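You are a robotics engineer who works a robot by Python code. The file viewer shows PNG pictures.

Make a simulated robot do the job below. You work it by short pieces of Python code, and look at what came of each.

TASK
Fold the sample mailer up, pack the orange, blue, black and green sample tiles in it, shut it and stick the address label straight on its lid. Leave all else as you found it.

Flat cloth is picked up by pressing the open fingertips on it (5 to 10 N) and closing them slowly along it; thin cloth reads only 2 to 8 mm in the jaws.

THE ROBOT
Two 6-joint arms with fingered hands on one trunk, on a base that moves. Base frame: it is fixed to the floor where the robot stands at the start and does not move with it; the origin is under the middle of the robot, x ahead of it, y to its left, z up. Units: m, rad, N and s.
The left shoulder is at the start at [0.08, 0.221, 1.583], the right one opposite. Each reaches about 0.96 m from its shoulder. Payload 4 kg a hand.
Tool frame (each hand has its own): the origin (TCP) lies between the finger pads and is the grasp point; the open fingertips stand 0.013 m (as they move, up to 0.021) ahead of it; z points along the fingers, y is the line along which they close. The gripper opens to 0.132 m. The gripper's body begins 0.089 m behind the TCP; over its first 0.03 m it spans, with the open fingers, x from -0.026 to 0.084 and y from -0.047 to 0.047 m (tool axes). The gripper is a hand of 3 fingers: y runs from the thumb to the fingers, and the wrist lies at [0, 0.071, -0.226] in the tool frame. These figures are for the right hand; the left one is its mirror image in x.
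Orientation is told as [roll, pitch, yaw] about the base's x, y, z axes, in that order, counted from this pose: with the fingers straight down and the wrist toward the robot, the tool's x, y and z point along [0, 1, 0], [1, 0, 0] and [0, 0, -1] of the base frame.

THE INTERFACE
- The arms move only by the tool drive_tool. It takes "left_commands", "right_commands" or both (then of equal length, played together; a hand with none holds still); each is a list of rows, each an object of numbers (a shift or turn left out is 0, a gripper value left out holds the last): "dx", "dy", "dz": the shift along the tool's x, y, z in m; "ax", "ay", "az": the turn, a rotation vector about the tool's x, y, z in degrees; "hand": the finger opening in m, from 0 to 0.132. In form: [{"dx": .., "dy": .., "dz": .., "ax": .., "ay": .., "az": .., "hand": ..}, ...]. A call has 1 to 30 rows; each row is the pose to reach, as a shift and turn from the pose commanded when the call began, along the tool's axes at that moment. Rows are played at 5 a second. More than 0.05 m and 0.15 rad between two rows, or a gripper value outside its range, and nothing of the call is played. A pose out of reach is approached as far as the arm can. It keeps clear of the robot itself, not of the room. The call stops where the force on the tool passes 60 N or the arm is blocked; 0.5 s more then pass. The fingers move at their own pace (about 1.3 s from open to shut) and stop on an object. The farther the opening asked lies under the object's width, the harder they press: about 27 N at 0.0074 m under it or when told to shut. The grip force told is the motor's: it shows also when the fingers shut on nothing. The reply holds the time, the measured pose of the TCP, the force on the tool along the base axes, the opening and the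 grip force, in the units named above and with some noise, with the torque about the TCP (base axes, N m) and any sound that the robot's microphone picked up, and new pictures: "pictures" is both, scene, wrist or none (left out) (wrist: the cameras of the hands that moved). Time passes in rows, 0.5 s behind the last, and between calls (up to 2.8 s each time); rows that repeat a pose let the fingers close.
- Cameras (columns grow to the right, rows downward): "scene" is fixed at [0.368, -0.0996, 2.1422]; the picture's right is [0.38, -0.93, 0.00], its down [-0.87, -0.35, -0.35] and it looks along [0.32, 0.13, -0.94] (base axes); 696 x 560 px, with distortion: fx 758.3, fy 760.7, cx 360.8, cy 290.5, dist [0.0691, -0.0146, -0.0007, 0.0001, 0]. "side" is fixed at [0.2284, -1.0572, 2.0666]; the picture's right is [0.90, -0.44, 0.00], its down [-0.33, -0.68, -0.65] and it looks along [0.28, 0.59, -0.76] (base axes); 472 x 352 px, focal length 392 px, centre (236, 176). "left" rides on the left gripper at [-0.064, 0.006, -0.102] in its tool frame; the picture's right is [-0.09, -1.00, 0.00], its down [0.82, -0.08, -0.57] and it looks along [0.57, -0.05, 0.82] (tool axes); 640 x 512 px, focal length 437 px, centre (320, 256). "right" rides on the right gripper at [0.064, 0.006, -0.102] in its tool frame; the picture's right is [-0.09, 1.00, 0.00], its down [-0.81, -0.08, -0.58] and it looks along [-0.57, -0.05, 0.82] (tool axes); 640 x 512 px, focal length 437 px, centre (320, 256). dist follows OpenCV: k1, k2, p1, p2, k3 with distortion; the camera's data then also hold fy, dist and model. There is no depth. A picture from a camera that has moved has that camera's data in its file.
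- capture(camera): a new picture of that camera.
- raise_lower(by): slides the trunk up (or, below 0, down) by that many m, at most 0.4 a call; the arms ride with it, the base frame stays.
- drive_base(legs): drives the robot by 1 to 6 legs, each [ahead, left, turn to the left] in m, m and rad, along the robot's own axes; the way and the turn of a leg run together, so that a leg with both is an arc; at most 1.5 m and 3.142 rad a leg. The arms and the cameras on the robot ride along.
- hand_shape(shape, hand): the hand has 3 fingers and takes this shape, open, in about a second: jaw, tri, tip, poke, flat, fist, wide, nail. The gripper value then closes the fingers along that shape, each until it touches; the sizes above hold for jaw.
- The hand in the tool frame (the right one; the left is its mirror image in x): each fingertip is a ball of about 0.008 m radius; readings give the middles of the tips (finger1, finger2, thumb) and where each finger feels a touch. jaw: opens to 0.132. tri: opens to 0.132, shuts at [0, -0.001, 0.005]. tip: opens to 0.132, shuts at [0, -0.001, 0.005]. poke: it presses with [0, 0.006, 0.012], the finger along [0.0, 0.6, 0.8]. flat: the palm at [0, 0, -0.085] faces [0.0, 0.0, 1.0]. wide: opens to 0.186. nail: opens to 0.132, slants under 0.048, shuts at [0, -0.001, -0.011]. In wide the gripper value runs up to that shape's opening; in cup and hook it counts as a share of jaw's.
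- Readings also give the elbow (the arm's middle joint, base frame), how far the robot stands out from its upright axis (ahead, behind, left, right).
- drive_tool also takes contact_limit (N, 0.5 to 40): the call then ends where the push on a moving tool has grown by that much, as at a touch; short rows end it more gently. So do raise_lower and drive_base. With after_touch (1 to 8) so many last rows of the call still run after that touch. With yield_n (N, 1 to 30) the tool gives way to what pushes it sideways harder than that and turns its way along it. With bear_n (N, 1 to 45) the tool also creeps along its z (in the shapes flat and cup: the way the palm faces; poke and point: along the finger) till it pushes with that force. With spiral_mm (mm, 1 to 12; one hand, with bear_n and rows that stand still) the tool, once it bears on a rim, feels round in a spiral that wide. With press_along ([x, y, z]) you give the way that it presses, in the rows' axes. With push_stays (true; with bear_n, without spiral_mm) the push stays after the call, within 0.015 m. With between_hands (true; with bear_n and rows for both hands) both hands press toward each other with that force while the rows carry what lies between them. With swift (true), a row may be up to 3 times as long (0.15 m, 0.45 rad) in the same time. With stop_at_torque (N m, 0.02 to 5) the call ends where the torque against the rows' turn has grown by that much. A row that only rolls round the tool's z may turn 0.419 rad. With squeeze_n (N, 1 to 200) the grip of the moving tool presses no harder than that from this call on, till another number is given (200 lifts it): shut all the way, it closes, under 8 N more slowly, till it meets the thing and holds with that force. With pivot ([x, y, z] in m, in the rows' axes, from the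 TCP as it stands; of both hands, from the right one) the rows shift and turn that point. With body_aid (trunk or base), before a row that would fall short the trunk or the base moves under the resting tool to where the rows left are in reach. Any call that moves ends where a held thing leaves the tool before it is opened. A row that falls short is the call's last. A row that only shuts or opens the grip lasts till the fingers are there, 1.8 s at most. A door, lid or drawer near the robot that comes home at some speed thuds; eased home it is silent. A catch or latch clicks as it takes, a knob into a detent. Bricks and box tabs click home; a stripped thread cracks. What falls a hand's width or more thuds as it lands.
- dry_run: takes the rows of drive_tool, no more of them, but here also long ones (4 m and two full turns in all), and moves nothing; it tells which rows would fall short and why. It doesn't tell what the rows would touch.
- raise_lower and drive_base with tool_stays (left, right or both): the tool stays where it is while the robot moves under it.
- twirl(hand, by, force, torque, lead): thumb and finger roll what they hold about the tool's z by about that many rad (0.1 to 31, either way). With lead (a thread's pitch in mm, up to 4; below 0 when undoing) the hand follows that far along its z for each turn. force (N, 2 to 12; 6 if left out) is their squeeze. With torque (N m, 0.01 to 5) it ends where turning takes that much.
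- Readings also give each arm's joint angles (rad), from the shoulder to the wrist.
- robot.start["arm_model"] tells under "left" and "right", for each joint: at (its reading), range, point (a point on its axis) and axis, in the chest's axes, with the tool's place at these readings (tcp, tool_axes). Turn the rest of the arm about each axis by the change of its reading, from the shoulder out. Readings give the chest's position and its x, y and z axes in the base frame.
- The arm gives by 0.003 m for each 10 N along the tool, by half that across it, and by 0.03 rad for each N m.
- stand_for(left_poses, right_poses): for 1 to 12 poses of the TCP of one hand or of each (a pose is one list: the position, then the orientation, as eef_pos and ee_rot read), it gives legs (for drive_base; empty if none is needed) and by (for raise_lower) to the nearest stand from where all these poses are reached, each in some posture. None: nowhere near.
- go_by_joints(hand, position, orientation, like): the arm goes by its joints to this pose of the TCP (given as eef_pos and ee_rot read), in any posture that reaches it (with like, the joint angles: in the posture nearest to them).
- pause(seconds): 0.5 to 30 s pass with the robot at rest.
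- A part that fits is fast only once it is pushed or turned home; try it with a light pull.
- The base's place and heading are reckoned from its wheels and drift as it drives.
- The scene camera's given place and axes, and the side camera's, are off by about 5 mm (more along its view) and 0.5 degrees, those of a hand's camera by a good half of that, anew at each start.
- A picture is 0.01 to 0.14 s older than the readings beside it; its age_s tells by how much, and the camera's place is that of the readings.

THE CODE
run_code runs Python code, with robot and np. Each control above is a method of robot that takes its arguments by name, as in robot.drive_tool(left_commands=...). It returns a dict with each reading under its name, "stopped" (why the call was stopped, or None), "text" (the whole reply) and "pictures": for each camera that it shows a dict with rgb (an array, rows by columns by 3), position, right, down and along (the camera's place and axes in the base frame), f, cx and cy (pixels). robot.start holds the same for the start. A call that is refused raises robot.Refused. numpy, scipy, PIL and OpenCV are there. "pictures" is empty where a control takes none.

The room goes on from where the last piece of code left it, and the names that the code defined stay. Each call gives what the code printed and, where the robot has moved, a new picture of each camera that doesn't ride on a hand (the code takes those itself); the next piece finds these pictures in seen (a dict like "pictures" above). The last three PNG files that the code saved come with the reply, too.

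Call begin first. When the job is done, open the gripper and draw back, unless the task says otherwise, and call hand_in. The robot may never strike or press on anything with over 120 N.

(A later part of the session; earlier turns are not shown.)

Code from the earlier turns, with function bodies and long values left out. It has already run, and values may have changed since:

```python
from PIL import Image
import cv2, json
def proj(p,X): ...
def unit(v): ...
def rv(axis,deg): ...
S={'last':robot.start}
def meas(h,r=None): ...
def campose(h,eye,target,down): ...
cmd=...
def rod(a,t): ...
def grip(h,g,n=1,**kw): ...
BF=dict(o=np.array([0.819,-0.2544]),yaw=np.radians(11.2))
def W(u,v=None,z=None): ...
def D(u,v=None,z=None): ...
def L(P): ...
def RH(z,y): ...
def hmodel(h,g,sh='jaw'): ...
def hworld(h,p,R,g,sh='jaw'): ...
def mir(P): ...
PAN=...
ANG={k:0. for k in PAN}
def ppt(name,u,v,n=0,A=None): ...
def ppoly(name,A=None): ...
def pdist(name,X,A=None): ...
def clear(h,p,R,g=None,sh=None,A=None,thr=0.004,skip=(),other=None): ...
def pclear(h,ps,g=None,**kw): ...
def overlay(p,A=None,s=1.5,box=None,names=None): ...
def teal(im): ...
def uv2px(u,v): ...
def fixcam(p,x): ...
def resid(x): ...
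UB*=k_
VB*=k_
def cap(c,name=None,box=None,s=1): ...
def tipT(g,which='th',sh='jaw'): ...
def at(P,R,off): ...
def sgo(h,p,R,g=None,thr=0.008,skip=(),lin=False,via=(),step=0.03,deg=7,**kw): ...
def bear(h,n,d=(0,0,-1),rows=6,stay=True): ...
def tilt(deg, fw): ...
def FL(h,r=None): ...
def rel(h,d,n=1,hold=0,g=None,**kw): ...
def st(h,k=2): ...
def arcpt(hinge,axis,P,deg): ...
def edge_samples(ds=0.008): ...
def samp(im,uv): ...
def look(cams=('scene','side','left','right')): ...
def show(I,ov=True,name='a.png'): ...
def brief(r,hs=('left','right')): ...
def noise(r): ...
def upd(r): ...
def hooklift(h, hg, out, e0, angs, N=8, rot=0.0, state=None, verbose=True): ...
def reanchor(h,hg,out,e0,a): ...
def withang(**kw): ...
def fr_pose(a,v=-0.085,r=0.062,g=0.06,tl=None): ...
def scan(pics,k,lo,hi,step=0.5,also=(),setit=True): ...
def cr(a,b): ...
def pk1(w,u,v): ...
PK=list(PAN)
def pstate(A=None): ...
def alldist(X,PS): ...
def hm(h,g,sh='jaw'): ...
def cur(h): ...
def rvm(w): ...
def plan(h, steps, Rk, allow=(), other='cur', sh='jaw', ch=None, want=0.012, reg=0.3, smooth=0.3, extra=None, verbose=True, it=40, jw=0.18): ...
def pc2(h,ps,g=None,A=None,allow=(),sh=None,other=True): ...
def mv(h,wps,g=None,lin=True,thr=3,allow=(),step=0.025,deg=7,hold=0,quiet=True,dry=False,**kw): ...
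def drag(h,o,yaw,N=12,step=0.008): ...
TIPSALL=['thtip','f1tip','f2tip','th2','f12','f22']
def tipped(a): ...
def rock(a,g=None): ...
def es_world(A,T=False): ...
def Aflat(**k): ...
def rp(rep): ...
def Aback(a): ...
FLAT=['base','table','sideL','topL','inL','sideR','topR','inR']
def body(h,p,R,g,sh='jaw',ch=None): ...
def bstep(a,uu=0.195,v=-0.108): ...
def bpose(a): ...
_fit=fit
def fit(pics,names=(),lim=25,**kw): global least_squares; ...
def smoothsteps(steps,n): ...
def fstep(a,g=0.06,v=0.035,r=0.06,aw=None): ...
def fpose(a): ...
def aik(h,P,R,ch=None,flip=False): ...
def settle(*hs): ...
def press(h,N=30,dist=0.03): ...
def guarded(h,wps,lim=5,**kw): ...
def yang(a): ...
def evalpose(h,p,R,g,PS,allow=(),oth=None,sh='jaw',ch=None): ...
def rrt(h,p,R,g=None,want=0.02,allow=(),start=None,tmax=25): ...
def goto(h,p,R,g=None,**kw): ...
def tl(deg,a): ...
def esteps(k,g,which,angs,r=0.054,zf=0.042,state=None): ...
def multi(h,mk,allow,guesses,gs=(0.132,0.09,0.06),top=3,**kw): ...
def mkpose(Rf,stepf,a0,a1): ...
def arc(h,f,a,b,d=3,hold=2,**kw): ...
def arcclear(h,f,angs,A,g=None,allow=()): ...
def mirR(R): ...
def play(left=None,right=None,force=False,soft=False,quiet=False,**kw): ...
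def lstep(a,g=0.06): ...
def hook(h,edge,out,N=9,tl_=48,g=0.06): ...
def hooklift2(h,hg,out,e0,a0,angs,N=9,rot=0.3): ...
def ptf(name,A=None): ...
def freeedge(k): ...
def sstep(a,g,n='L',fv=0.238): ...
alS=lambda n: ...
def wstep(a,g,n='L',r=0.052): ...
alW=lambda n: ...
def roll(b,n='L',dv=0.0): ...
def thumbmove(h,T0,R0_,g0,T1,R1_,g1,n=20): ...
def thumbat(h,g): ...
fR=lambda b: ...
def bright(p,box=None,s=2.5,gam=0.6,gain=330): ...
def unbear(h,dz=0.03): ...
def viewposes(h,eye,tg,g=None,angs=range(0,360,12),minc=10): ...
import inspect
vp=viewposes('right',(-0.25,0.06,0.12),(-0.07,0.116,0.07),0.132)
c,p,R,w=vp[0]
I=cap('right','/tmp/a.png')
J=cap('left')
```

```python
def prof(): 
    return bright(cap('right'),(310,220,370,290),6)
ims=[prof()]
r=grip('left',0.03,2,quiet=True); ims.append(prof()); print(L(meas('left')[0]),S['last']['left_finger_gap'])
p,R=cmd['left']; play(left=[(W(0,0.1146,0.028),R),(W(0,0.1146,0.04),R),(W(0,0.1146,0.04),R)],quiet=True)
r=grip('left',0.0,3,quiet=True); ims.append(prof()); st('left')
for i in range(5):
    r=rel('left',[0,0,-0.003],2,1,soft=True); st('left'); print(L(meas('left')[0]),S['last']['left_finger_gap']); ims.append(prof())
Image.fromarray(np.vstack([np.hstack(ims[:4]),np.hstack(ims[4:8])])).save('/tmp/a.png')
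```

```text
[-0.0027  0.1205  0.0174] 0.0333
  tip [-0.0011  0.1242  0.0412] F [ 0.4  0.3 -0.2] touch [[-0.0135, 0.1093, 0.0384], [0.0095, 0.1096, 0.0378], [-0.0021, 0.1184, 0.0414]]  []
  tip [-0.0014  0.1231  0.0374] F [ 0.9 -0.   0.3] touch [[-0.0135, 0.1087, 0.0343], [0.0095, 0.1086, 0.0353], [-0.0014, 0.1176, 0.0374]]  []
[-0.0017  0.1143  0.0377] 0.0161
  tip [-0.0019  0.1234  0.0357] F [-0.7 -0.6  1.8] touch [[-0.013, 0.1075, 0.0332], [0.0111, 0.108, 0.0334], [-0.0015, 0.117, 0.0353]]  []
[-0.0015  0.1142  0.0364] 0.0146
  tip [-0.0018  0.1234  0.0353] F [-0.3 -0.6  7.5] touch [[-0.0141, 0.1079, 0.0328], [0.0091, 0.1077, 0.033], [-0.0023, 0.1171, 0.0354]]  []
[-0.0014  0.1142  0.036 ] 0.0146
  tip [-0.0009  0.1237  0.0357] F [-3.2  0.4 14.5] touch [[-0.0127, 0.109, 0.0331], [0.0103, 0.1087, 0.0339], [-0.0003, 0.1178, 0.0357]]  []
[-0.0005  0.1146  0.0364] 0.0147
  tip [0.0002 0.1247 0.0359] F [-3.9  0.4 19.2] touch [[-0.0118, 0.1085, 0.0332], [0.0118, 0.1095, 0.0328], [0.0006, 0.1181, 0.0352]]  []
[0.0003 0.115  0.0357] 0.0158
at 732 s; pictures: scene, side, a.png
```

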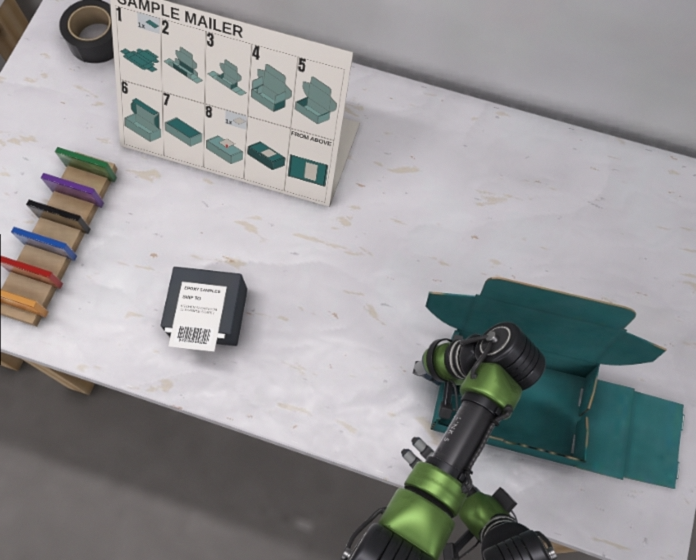

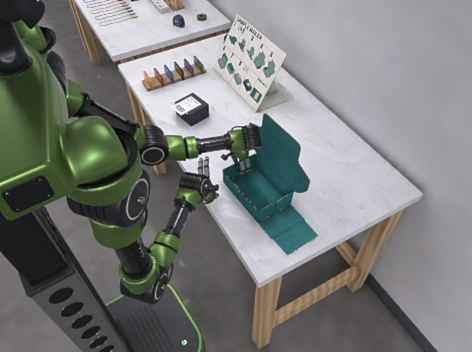

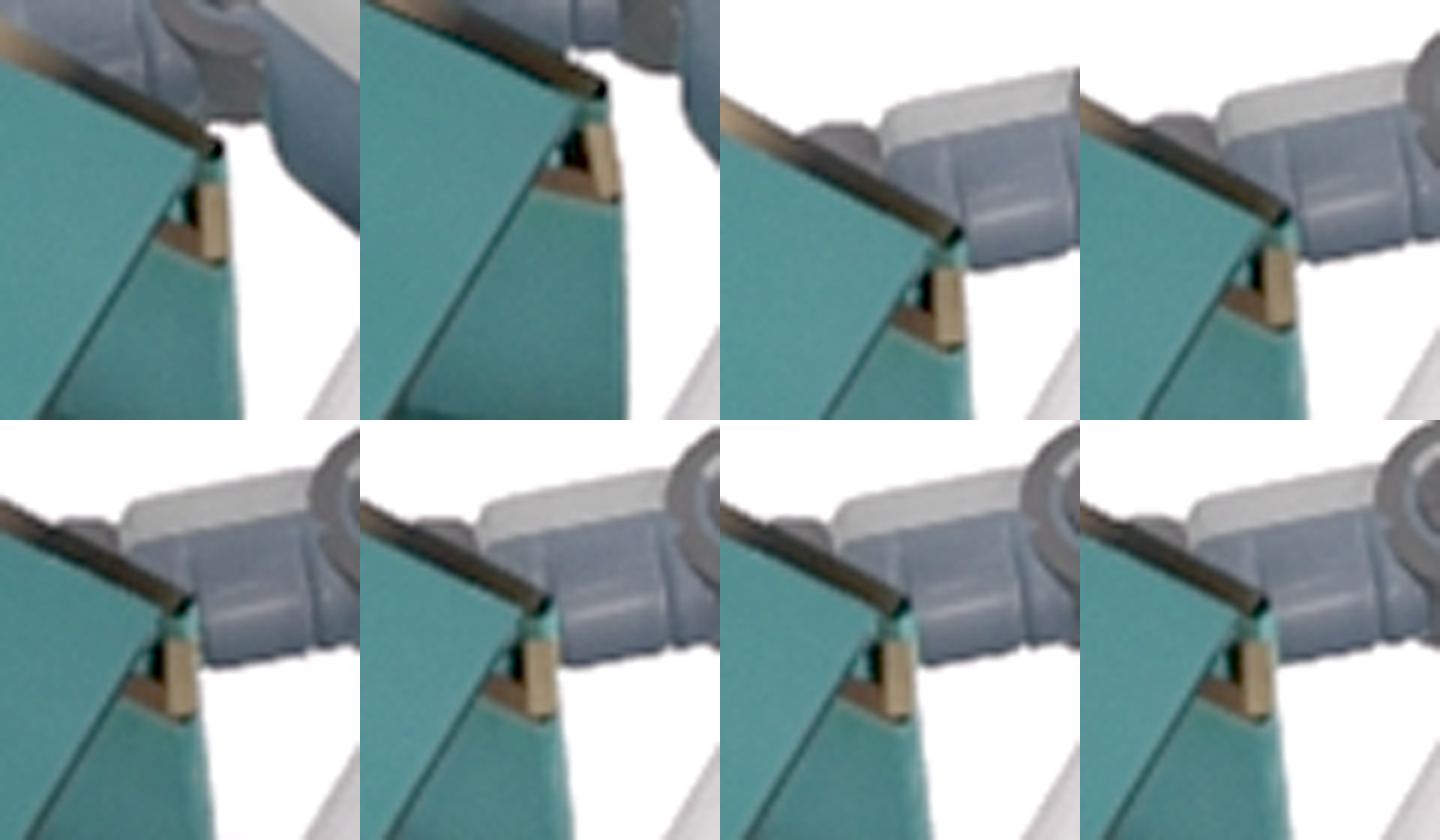

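```python
rel('left',[0,0,0.0075],3,1,soft=True); settle('left'); st('left')
def capn(c,n=4):
    ps=[cap(c) for i in range(n)];p=dict(ps[-1]);p['rgb']=np.mean([q['rgb'].astype(float) for q in ps],0).astype(np.uint8);return p
def rect(p,o,e1,e2,w,h,res=0.0001,gam=0.6,gain=330,grid=0.005):
    a=np.arange(0,w,res);b=np.arange(0,h,res);A_,B_=np.meshgrid(a,b)
    P=np.array(o,float)+A_.reshape(-1,1)*np.array(e1,float)+B_.reshape(-1,1)*np.array(e2,float)
    uv=proj(p,W(P)).reshape(len(b),len(a),2).astype(np.float32)
    im=cv2.remap(np.ascontiguousarray(p['rgb']),uv[...,0],uv[...,1],cv2.INTER_CUBIC)
    im=np.clip((im/255.)**gam*gain,0,255).astype(np.uint8)
    if grid:
        n=int(round(grid/res))
        for y in range(0,im.shape[0],n):
            for x in range(0,im.shape[1],n): cv2.circle(im,(x,y),1,(255,0,0),-1)
    return im
for e in [(-0.18,0.11,0.10),(-0.19,0.09,0.11),(-0.2,0.11,0.12),(-0.17,0.07,0.12),(-0.21,0.11,0.09)]:
    vp=viewposes('right',e,(-0.07,0.116,0.07),0.132,minc=6);print(e,[(round(c,2),w) for c,p,R,w in vp[:3]])
I=capn('right')
Image.fromarray(rect(I,(-0.073,0.135,0.095),(0,-1,0),(0,0,-1),0.04,0.04,0.00005)).save('/tmp/a.png')
```

```text
tip [-0.0023  0.1239  0.0373] F [ 0.7 -0.2  2.6] touch [[-0.0144, 0.1072, 0.0348], [0.008, 0.1086, 0.0344], [-0.0023, 0.1174, 0.0374]]  []
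(-0.18, 0.11, 0.1) []
(-0.19, 0.09, 0.11) []
(-0.2, 0.11, 0.12) [(np.float64(4.87), (11.6, 'other', 'f1tip'))]
(-0.17, 0.07, 0.12) []
(-0.21, 0.11, 0.09) []
at 733 s; pictures: scene, side, a.png
```

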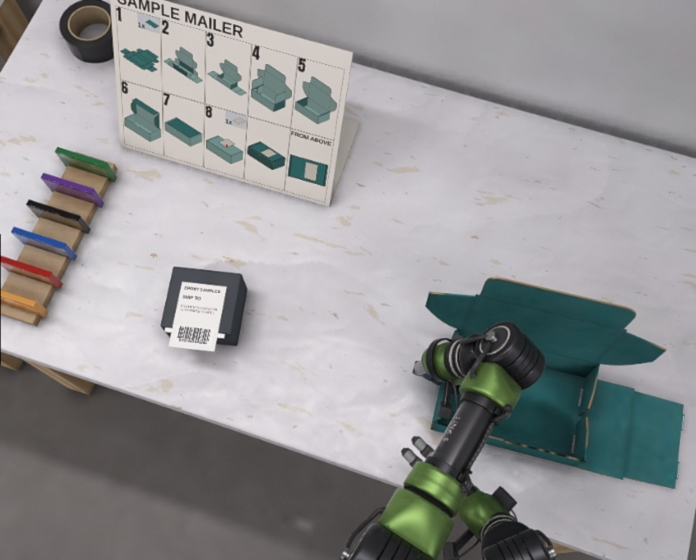

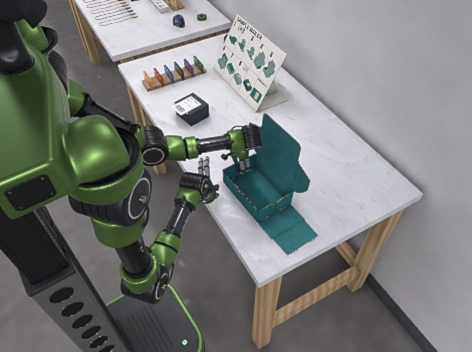

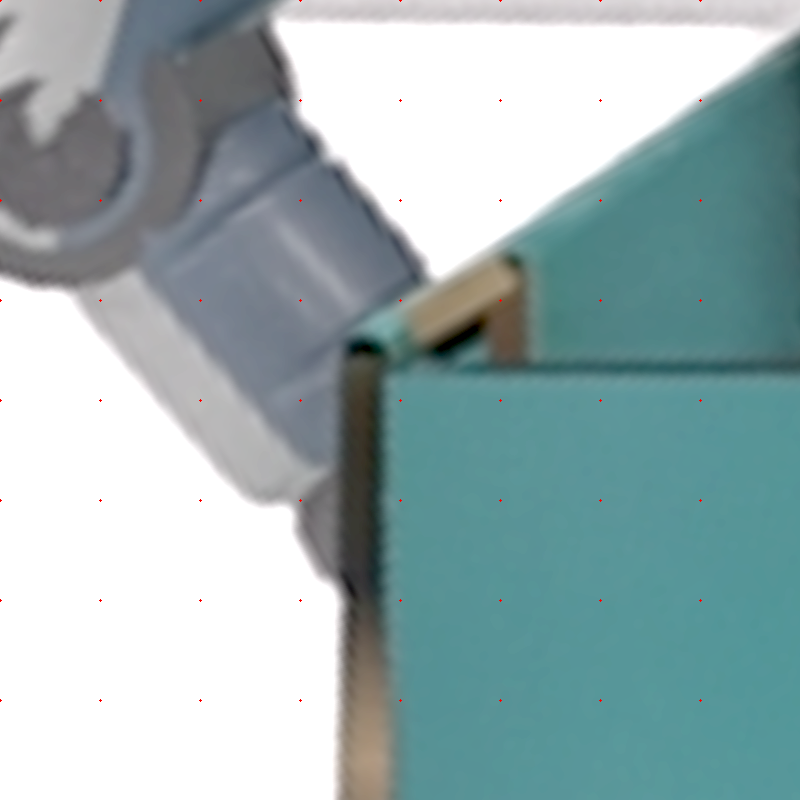

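```python
def prof(): return rect(capn('right',3),(-0.073,0.127,0.090),(0,-1,0),(0,0,-1),0.025,0.02,0.00005)
R=cmd['left'][1]
Tth=np.array([0,VB+0.0085,0.03])
ims=[prof()]
for g in [0.018,0.024,0.032,0.042,0.055]:
    play(left=[(at(Tth,R,tipT(g)),R,g)]*3,quiet=True);st('left');print(g,S['last']['left_finger_gap']);ims.append(prof())
Image.fromarray(np.vstack([np.hstack(ims[:3]),np.hstack(ims[3:6])])).save('/tmp/a.png')
```

```text
tip [0.0014 0.122  0.0311] F [-0.2  1.   2.8] touch [[-0.011, 0.1045, 0.0291], [0.0134, 0.1043, 0.0292], [0.0011, 0.1153, 0.0307]]  []
0.018 0.0185
  tip [0.0018 0.1208 0.0319] F [0.1 0.4 0.5] touch [[-0.0109, 0.0965, 0.0278], [0.0132, 0.0967, 0.0276], [0.0015, 0.1123, 0.0304]]  []
0.024 0.0251
  tip [0.0013 0.1193 0.0303] F [-0.2 -0.2 -0.5] touch [None, None, [0.0009, 0.1133, 0.0304]]  []
0.032 0.0314
  tip [0.0018 0.1266 0.0288] F [-0.1 -0.3  0.4] touch [None, None, None]  []
0.042 0.0425
  tip [0.0031 0.1256 0.027 ] F [-0.   0.2 -0.2] touch [None, None, None]  []
0.055 0.055
at 738 s; pictures: scene, side, a.png
```

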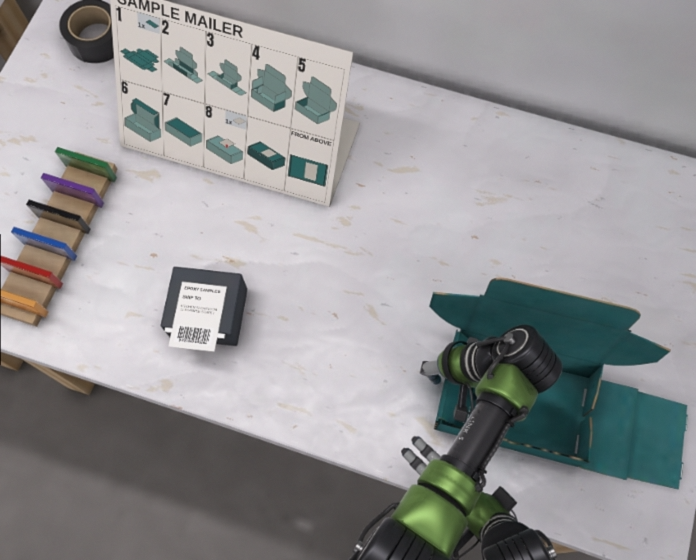

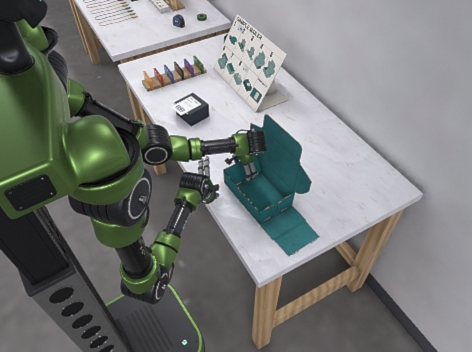

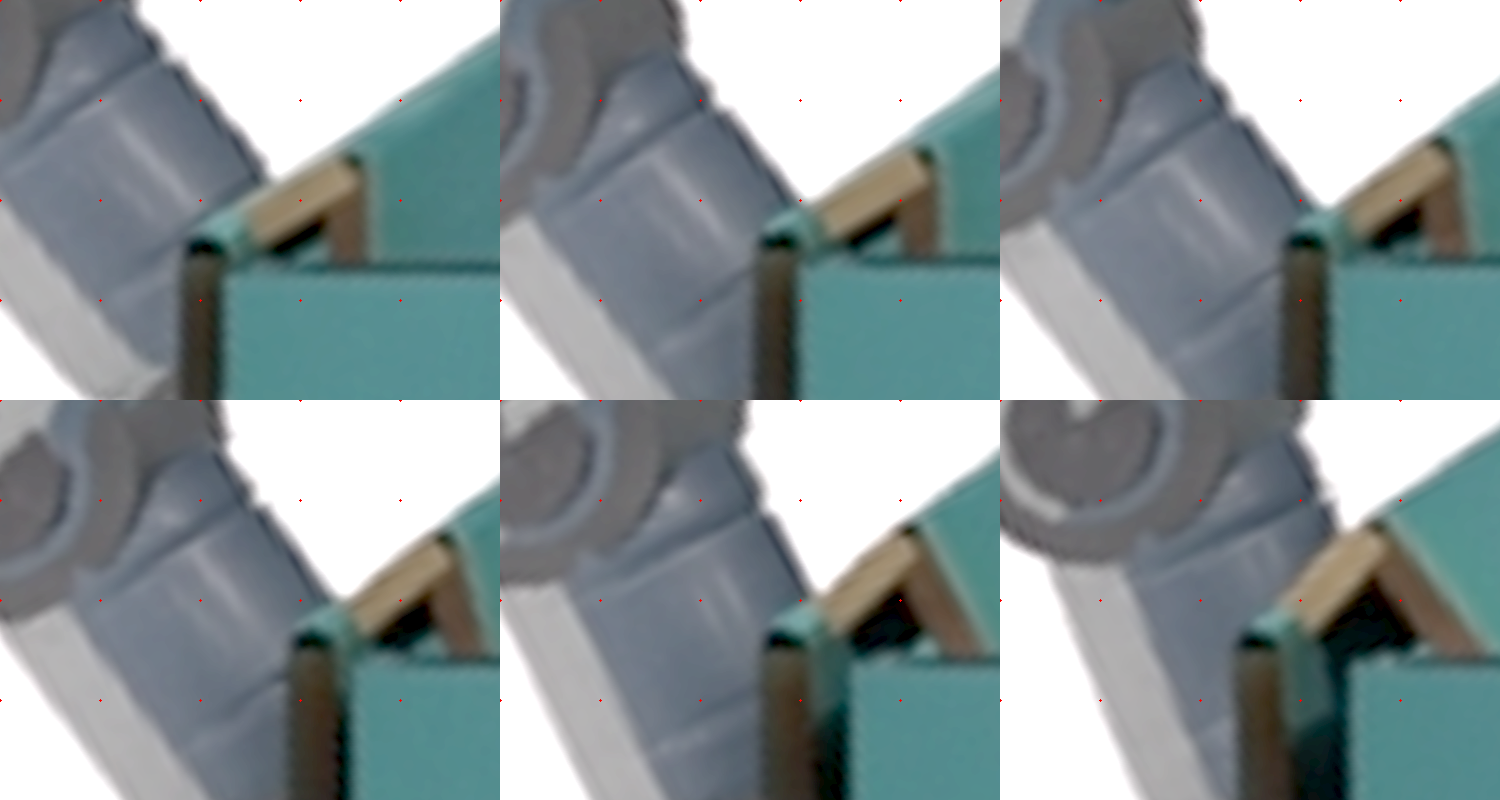

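```python
ANG['shL']=1/3;ANG['shR']=1/3
def ptf(name,A=None):
    A=A or ANG;par,hp,od,poly=PAN[name]
    if par is None:
        Q=rod([0,-1,0],np.radians(A['base']));hp=np.array([-UB,0,0]);return Q,hp-Q@hp+[0,0,0.001+0.003*A['dz']]
    if name[:-1] in('top','in'):
        s=A.get('sh'+name[-1],1/3);a=A['b'+name[-1]]*(s if name[:-1]=='top' else 1-s)
    else: a=A[name]
    R,t=ptf(par,A);Q=rod((od[1],-od[0],0),np.radians(a));hp=np.array([hp[0],hp[1],0])
    return R@Q,t+R@(hp-Q@hp)
ANG['bL']=140;ANG['sideL']=88
I=look(('scene','side','right'))
fit(list(I.values()),['back','front','sideL','sideR'],search=8)
fit(list(I.values()),['back','front','sideL','sideR'],search=4)
print(BF,ANG);show(I,name='/tmp/a.png')
```

```text
Traceback (most recent call last):
  File "code98", line 13, in <module>
    fit(list(I.values()),['back','front','sideL','sideR'],search=8)
    ~~~^^^^^^^^^^^^^^^^^^^^^^^^^^^^^^^^^^^^^^^^^^^^^^^^^^^^^^^^^^^^
  File "code57", line 8, in fit
    try: _fit(pics,names,**kw)
         ~~~~^^^^^^^^^^^^^^^^^
  File "code29", line 23, in fit
    for sr in search:
              ^^^^^^
TypeError: 'int' object is not iterable
at 738 s; pictures: none, as the robot has not moved
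```

```python
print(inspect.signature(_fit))
fit(list(I.values()),['back','front','sideL','sideR'],search=(10,6,4,3))
print(BF,ANG);show(I,name='/tmp/a.png')
```

```text
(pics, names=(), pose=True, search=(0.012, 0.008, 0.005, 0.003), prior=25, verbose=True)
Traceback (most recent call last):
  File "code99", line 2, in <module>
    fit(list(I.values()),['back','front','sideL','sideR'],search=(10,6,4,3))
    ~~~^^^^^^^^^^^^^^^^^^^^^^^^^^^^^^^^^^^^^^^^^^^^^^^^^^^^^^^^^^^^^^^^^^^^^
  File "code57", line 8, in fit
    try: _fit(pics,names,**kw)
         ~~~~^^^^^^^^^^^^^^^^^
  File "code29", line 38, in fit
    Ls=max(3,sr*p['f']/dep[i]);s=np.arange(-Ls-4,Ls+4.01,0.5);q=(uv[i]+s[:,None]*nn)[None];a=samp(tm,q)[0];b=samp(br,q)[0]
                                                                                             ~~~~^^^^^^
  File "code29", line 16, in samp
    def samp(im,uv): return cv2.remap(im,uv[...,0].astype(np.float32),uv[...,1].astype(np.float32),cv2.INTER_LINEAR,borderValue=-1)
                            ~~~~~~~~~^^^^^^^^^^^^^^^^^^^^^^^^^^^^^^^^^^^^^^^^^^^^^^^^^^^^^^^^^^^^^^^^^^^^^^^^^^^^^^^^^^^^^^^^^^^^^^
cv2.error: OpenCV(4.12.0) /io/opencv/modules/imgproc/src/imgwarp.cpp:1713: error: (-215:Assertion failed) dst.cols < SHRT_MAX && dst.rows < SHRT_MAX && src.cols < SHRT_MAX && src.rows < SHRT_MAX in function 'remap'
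at 738 s; pictures: none, as the robot has not moved
```

```python
fit(list(I.values()),['back','front','sideL','sideR'])
print(BF,ANG);show(I,name='/tmp/a.png')
```

```text
fit n [221, 253, 51] med 0.47 o [ 0.7164 -0.2434] yaw 8.35 {'back': (86.4, np.int64(10)), 'front': (84.4, np.int64(57)), 'sideL': (86.0, np.int64(54)), 'sideR': (2.5, np.int64(35))}
{'o': array([ 0.7164, -0.2434]), 'yaw': np.float64(0.14568096561460775)} {'base': 0, 'front': 84.40458208038537, 'back': 86.42093290799953, 'lid': -0.27693773561368673, 'tuck': 0, 'ebL': 92.0, 'efL': 90, 'sideL': 86.0116809390423, 'topL': 44, 'inL': 44, 'wingL': 0.5, 'ebR': 94.0, 'efR': 97.0, 'sideR': 2.480657325257132, 'topR': 0, 'inR': 0, 'wingR': 1.5, 'dz': 0, 'bL': 140, 'bR': 0.0, 'shL': 0.3333333333333333, 'shR': 0.3333333333333333}
at 738 s; pictures: a.png
```

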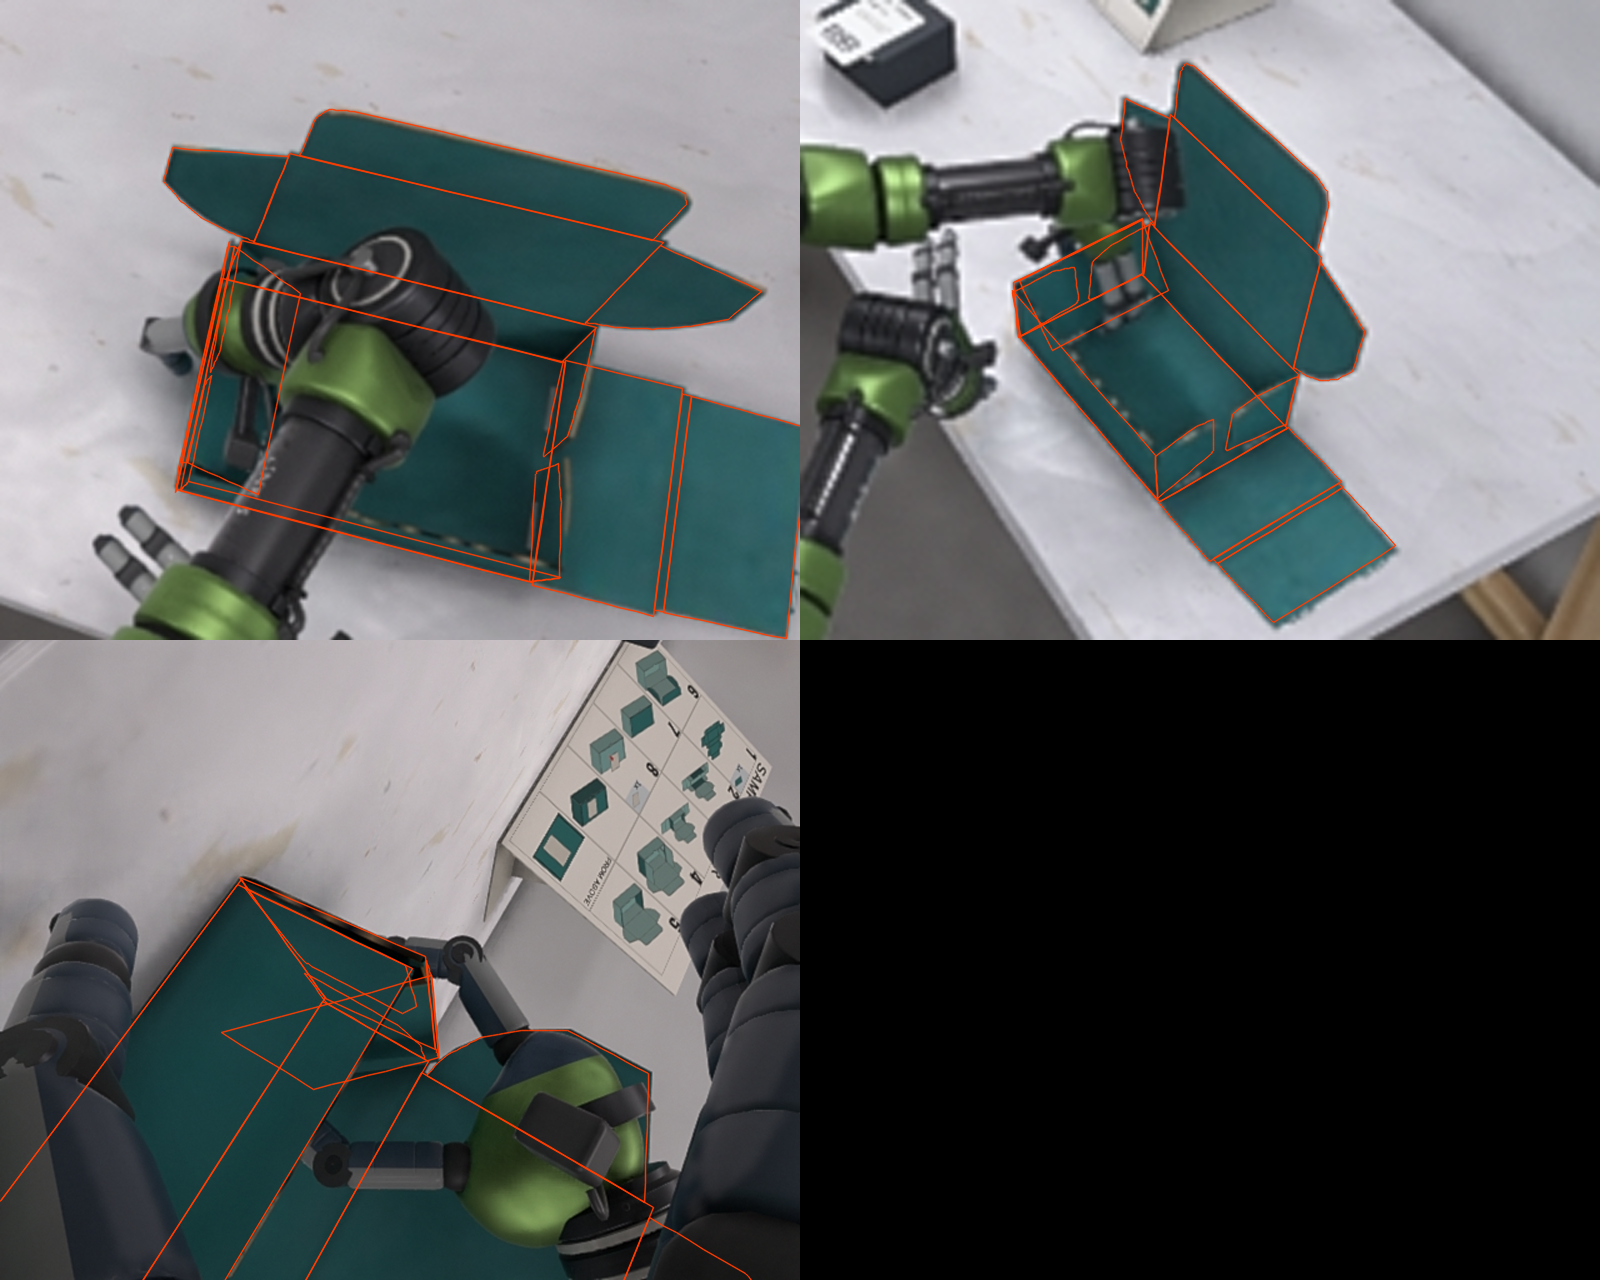

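```python
ANG['front']=88;ANG['sideL']=88
fit(list(I.values()),['back','sideR'],search=(0.005,0.003))
print(TIPSALL, FLAT)
A=withang(sideL=90,bL=178)
RL=RH([0,0,-1],[0,-1,0])
for u in [0,0.01,0.02,0.03]:
    pl=W(u,0.115,0.02)
    print(u,evalpose('left',pl,RL,0.013,pstate(A),[(('sideL','inL','topL','efL','ebL','base','table'),None,0.05)])[1])
```

```text
fit n [231, 258, 54] med 0.47 o [ 0.7162 -0.2419] yaw 8.2 {'back': (86.4, np.int64(13)), 'sideR': (4.1, np.int64(35))}
['thtip', 'f1tip', 'f2tip', 'th2', 'f12', 'f22'] ['base', 'table', 'sideL', 'topL', 'inL', 'sideR', 'topR', 'inR']
0 (31.1, 'front', 'cam')
0.01 (25.7, 'tuck', 'body')
0.02 (15.7, 'tuck', 'body')
0.03 (5.7, 'tuck', 'body')
at 738 s; pictures: none, as the robot has not moved
```

```python
def tipoff(h,g,nm,sh='jaw'):
    M,n=hm(h,g,sh);return M[list(n).index(nm),:3]
print([(n,tipoff('right',0.0,n)) for n in ('thtip','f1tip','f2tip')])
pl=W(0.018,0.115,0.02);oth=body('left',pl,RL,0.013)[:2];PS=pstate(A);res=[]
for uu in (-0.06,-0.05):
  for t in range(20,85,10):
    for az in range(-20,100,15):
        z=np.r_[yang(az)[:2]*np.sin(np.radians(t)),-np.cos(np.radians(t))]
        for ro in range(0,360,30):
            y0=unit(np.cross(z,[0,0,1]));y=rv(z,ro)@y0;R=RH(z,y)
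            offs={n:tipoff('right',0.0,n) for n in ('thtip','f1tip','f2tip')};n=min(offs,key=lambda k:(R@offs[k])[2])
            p=at((uu,0.114,0.091),R,offs[n])
            d,w,q,mg=evalpose('right',p,R,0.0,PS,[(('inL','topL','sideL','efL'),(n,),0.05),(('inL','topL','sideL','efL','front'),None,0.008)],oth)
            if mg.min()>0.12: res.append((w[0],uu,t,az,ro,n,w,round(mg.min(),2)))
res.sort(key=lambda t:-t[0])
for r_ in res[:20]: print(r_)
```

```text
[('thtip', array([ 0.   , -0.005,  0.002])), ('f1tip', array([0.012, 0.005, 0.004])), ('f2tip', array([-0.012,  0.005,  0.004]))]
(-6.5, -0.06, 80, -5, 90, 'f1tip', (-6.5, 'other', 'th2'), np.float64(0.13))
(-9.4, -0.06, 80, 70, 90, 'f1tip', (-9.4, 'other', 'th1'), np.float64(0.41))
(-9.9, -0.06, 70, 10, 90, 'f1tip', (-9.9, 'other', 'th1'), np.float64(0.36))
(-10.8, -0.06, 80, 10, 90, 'f2tip', (-10.8, 'other', 'th2'), np.float64(0.35))
(-13.4, -0.06, 80, 10, 120, 'f1tip', (-13.4, 'other', 'th2'), np.float64(0.43))
(-13.5, -0.06, 70, -5, 90, 'f2tip', (-13.5, 'other', 'th1'), np.float64(0.4))
(-13.7, -0.06, 80, 25, 120, 'f1tip', (-13.7, 'other', 'th2'), np.float64(0.38))
(-13.9, -0.06, 80, -20, 60, 'f2tip', (-13.9, 'other', 'th2'), np.float64(0.22))
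(-14.4, -0.06, 80, -5, 60, 'f2tip', (-14.4, 'other', 'th2'), np.float64(0.39))
(-14.4, -0.06, 80, -5, 150, 'f1tip', (-14.4, 'other', 'th2'), np.float64(0.14))
(-14.6, -0.06, 80, 40, 120, 'f1tip', (-14.6, 'other', 'th2'), np.float64(0.12))
(-14.7, -0.06, 60, 25, 90, 'f1tip', (-14.7, 'other', 'th1'), np.float64(0.37))
(-15.0, -0.06, 60, -5, 90, 'f1tip', (-15.0, 'other', 'th1'), np.float64(0.41))
(-15.0, -0.06, 80, 10, 150, 'f1tip', (-15.0, 'other', 'th2'), np.float64(0.42))
(-15.4, -0.06, 80, 55, 90, 'f2tip', (-15.4, 'other', 'th1'), np.float64(0.28))
(-15.5, -0.06, 80, 25, 150, 'f1tip', (-15.5, 'other', 'th2'), np.float64(0.36))
(-16.2, -0.06, 70, -20, 30, 'f2tip', (-16.2, 'other', 'f1tip'), np.float64(0.38))
(-16.3, -0.06, 60, 10, 30, 'f2tip', (-16.3, 'other', 'f12'), np.float64(0.38))
(-16.4, -0.06, 60, -5, 30, 'f2tip', (-16.4, 'other', 'th2'), np.float64(0.36))
(-16.4, -0.06, 70, -5, 150, 'f1tip', (-16.4, 'other', 'th2'), np.float64(0.31))
at 738 s; pictures: none, as the robot has not moved
```

```python
A=withang(sideL=90,bL=165);PS=pstate(A);oth=body('right',*cur('right'))[:2]
M,nm=hm('left',0.02);print([(n,m.round(3).tolist()) for n,m in zip(nm,M) if n in('body','cam','palm')])
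for t in (35,40,45,50):
    R=RH([np.sin(np.radians(t)),0,-np.cos(np.radians(t))],[0,1,0])
    for u0 in (0.02,0.035):
        for z0 in (0.045,0.035):
            d,w,q,mg=evalpose('left',W(u0,0.112,z0),R,0.025,PS,[(('sideL','inL','topL','efL','ebL'),None,0.05)],oth)
            print(t,u0,z0,w,mg.min().round(2),'top',(d[PK.index('topL')].min()-0.05).round(4),nm[d[PK.index('topL')].argmin()])
```

```text
[(np.str_('body'), [0.0, -0.018, -0.118, 0.03]), (np.str_('body'), [0.0, 0.018, -0.118, 0.03]), (np.str_('body'), [0.0, 0.0, -0.135, 0.034]), (np.str_('body'), [0.0, 0.026, -0.172, 0.036]), (np.str_('body'), [0.0, 0.05, -0.2, 0.04]), (np.str_('body'), [0.0, 0.071, -0.226, 0.055]), (np.str_('cam'), [-0.07, 0.006, -0.112, 0.022]), (np.str_('cam'), [-0.045, 0.006, -0.125, 0.012])]
35 0.02 0.045 (8.9, 'other', 'body') 0.76 top 0.0228 f12
35 0.02 0.035 (4.0, 'other', 'body') 0.76 top 0.02 f20
35 0.035 0.045 (21.3, 'other', 'body') 0.83 top 0.0228 f12
35 0.035 0.035 (14.2, 'other', 'body') 0.84 top 0.02 f20
40 0.02 0.045 (-6.0, 'other', 'body') 0.69 top 0.0221 f12
40 0.02 0.035 (-10.9, 'other', 'body') 0.7 top 0.0151 body
40 0.035 0.045 (4.9, 'other', 'body') 0.76 top 0.0221 f12
40 0.035 0.035 (-2.5, 'other', 'body') 0.77 top 0.0151 body
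45 0.02 0.045 (-20.5, 'other', 'body') 0.63 top 0.018 body
45 0.02 0.035 (-25.3, 'other', 'body') 0.64 top 0.0086 body
45 0.035 0.045 (-11.2, 'other', 'body') 0.7 top 0.018 body
45 0.035 0.035 (-18.7, 'other', 'body') 0.71 top 0.0086 body
50 0.02 0.045 (-33.5, 'other', 'body') 0.59 top 0.0109 body
50 0.02 0.035 (-35.9, 'other', 'body') 0.59 top 0.0018 body
50 0.035 0.045 (-26.5, 'other', 'body') 0.65 top 0.0109 body
50 0.035 0.035 (-33.5, 'other', 'body') 0.66 top 0.0018 body
at 738 s; pictures: none, as the robot has not moved
```

```python
def viewposes2(h,eye,tg,g,oths,A=None,minc=10):
    PS=pstate(A);eye=W(eye);tg=W(tg);al=unit(tg-eye);e1=unit(np.cross(al,[0.3,0.2,1]));e2=np.cross(al,e1);out=[];q0=np.array(S['last'][h+'_joint angles'])
    oth=(np.vstack([o[0] for o in oths]),np.concatenate([o[1] for o in oths]))
    for a in range(0,360,12):
        p,R=campose(h,eye,tg,e1*np.cos(np.radians(a))+e2*np.sin(np.radians(a)));d,w,q,mg=evalpose(h,p,R,g,PS,(),oth)
        if w[0]>minc and mg.min()>0.08: out.append((np.abs(q-q0).sum()-min(w[0],30)*0.05,p,R,w))
    out.sort(key=lambda t:t[0]);return out
RP=RH([1,0,-1],[0,1,0]);pP=W(0.03,0.112,0.028)
oths=[body('left',pP,RP,0.025)[:2],body('left',pP-RP[:,2]*0.1,RP,0.12)[:2],body('left',*cur('left'))[:2]]
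for e in [(-0.25,0.06,0.1),(-0.25,0.03,0.1),(-0.25,0.0,0.11),(-0.22,0.0,0.11),(-0.22,-0.02,0.12),(-0.27,0.04,0.09),(-0.28,0.06,0.1)]:
    vp=viewposes2('right',e,(-0.07,0.116,0.07),0.132,oths,minc=5);print(e,[(round(c,2),w) for c,p,R,w in vp[:3]])
```

```text
(-0.25, 0.06, 0.1) []
(-0.25, 0.03, 0.1) [(np.float64(0.15), (13.6, 'other', 'f22')), (np.float64(0.36), (5.5, 'other', 'f22'))]
(-0.25, 0.0, 0.11) [(np.float64(-0.08), (21.4, 'other', 'f21')), (np.float64(0.06), (22.7, 'other', 'body')), (np.float64(0.42), (9.6, 'other', 'f22'))]
(-0.22, 0.0, 0.11) [(np.float64(1.6), (9.4, 'other', 'thtip'))]
(-0.22, -0.02, 0.12) [(np.float64(0.7), (9.0, 'other', 'f21')), (np.float64(1.26), (15.8, 'front', 'thtip')), (np.float64(1.93), (8.7, 'other', 'thtip'))]
(-0.27, 0.04, 0.09) [(np.float64(0.05), (13.1, 'other', 'f2tip')), (np.float64(0.16), (15.4, 'other', 'body')), (np.float64(0.17), (8.0, 'other', 'f2tip'))]
(-0.28, 0.06, 0.1) [(np.float64(3.66), (6.1, 'other', 'f1tip'))]
at 738 s; pictures: none, as the robot has not moved
```

```python
vp=viewposes2('right',(-0.25,0.02,0.105),(-0.07,0.116,0.07),0.132,oths,minc=5);c,p,R,w=vp[0];print(w)
goto('right',p,R,0.132)
R=cmd['left'][1]
Tth=L(cmd['left'][0]+R@tipT(0.055));print(Tth)
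ps=thumbmove('left',Tth,R,0.055,np.array([0.005,VB+0.028,0.045]),R,0.11,6)
print(pc2('left',ps,allow=[(('sideL','inL','topL'),None,0.05)]))
play(left=ps+[ps[-1]]*2,quiet=True);st('left')
I=look(('scene','side','right'));I['right']=capn('right')
show(I,name='/tmp/a.png')
Image.fromarray(rect(I['right'],(-0.073,0.145,0.095),(0,-1,0),(0,0,-1),0.06,0.04,0.00005)).save('/tmp/b.png')
```

```text
(15.9, 'other', 'f22')
[-0.0018  0.135   0.03  ]
(11.9, 'efL', 'thtip', 0)
  tip [0.0048 0.1458 0.0421] F [ 0.3 -0.2  0.3] touch [None, None, None]  []
at 743 s; pictures: scene, side, a.png, b.png
```

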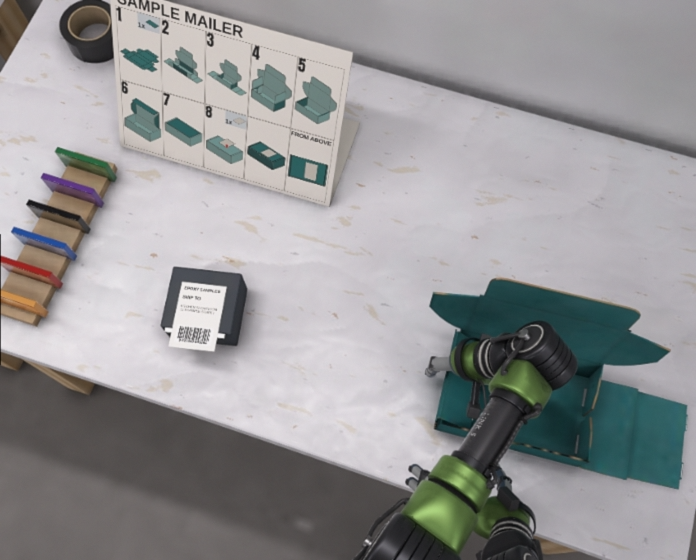

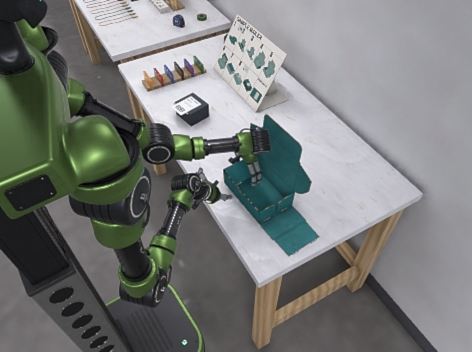

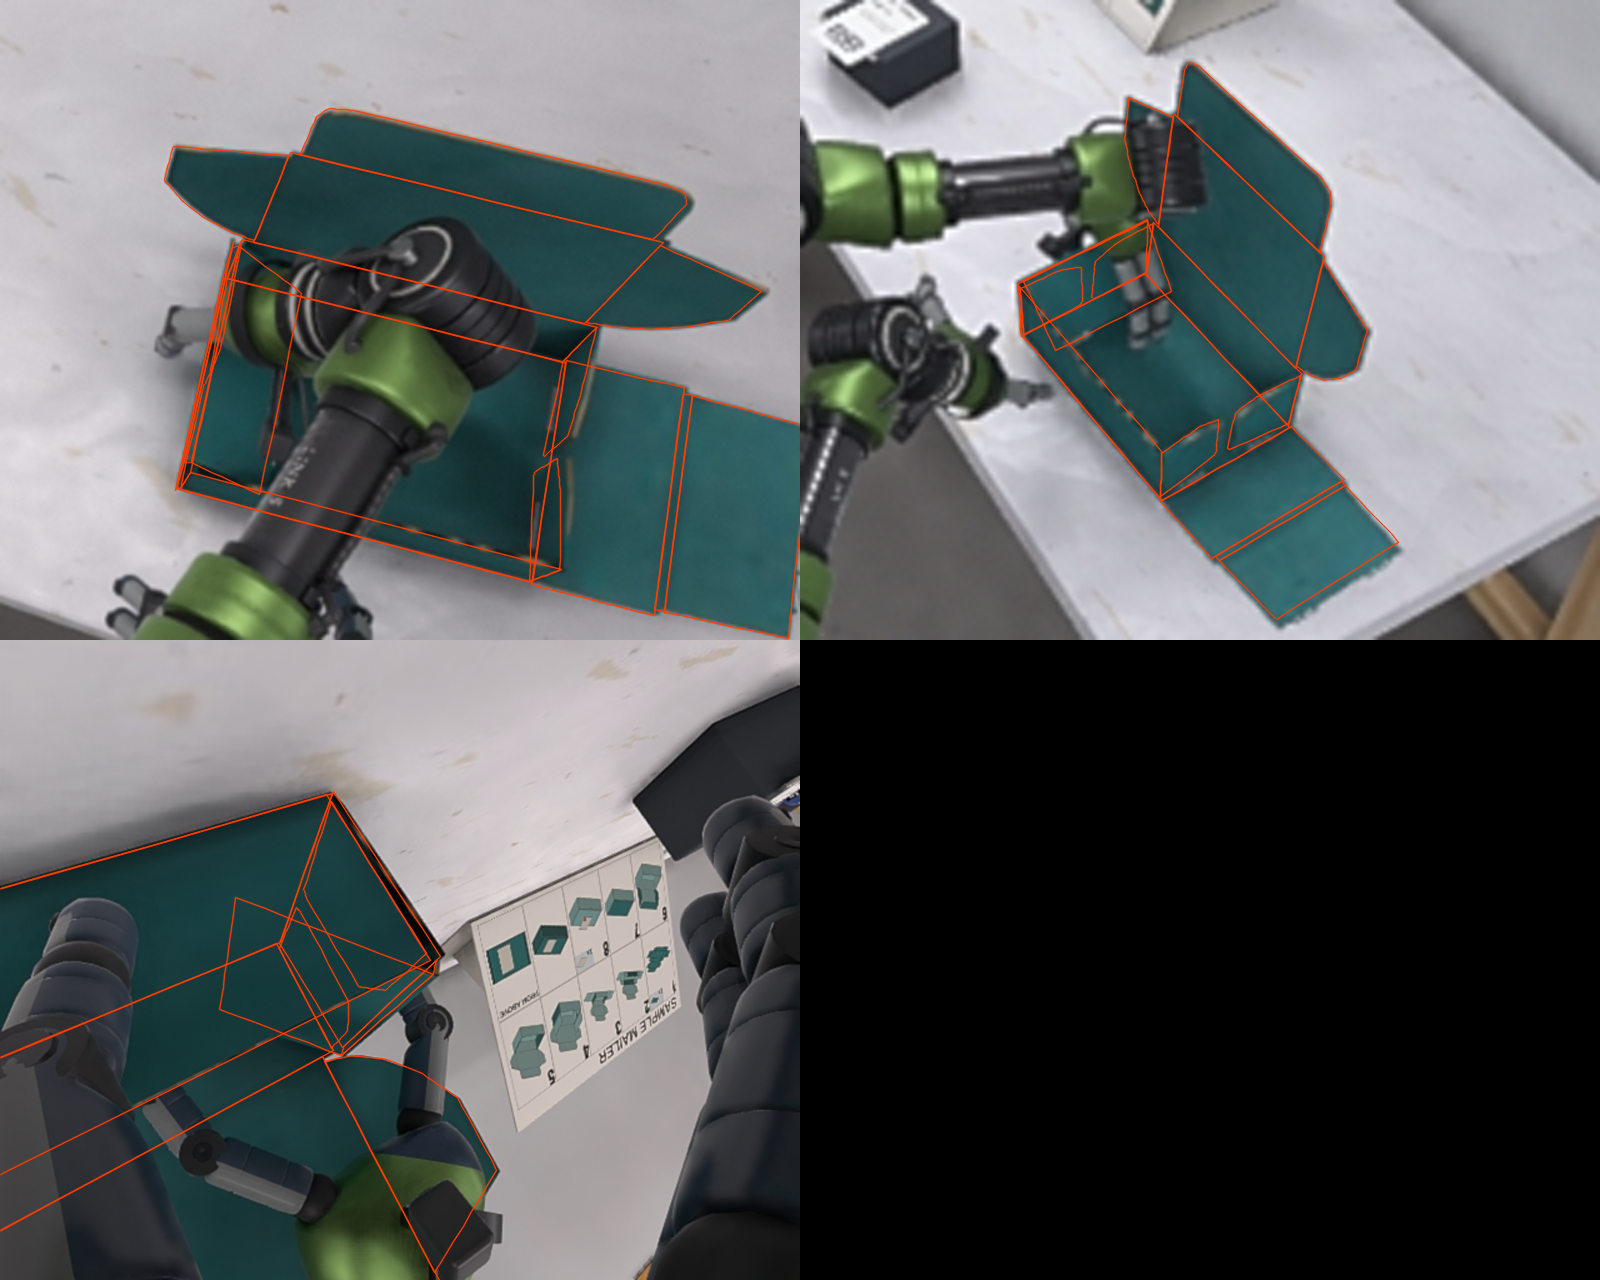

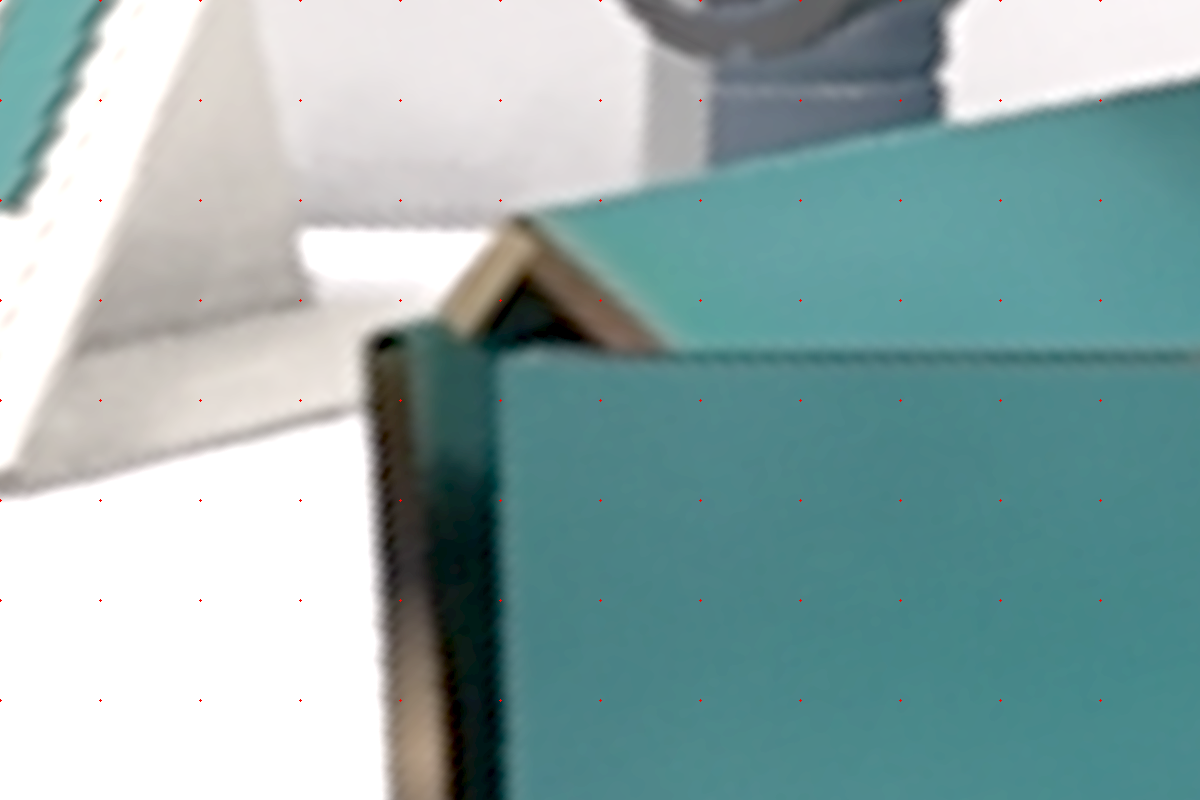

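```python
ANG['bL']=136;ANG['sideL']=87
mv('left',[(cmd['left'][0]+D([-0.02,0,0.09]),cmd['left'][1])]);settle('left')
def fpose(F,R,g): return (at(F,R,tipT(g,'f')),R,g)
p0=fpose(np.array([0.03,0.137,0.058]),RP,0.09)[0]
pre=p0+np.array([0,0,0.07])
goto('left',pre,RP,0.09)
mv('left',[(p0,RP)]);settle('left');st('left')
I=look(('scene','side','left','right'));show(I,ov=False,name='/tmp/a.png')
```

```text
tip [0.0279 0.0286 0.0594] F [-0.1 -0.1  0.2] touch [None, None, None]  []
at 760 s; pictures: scene, side, a.png
```

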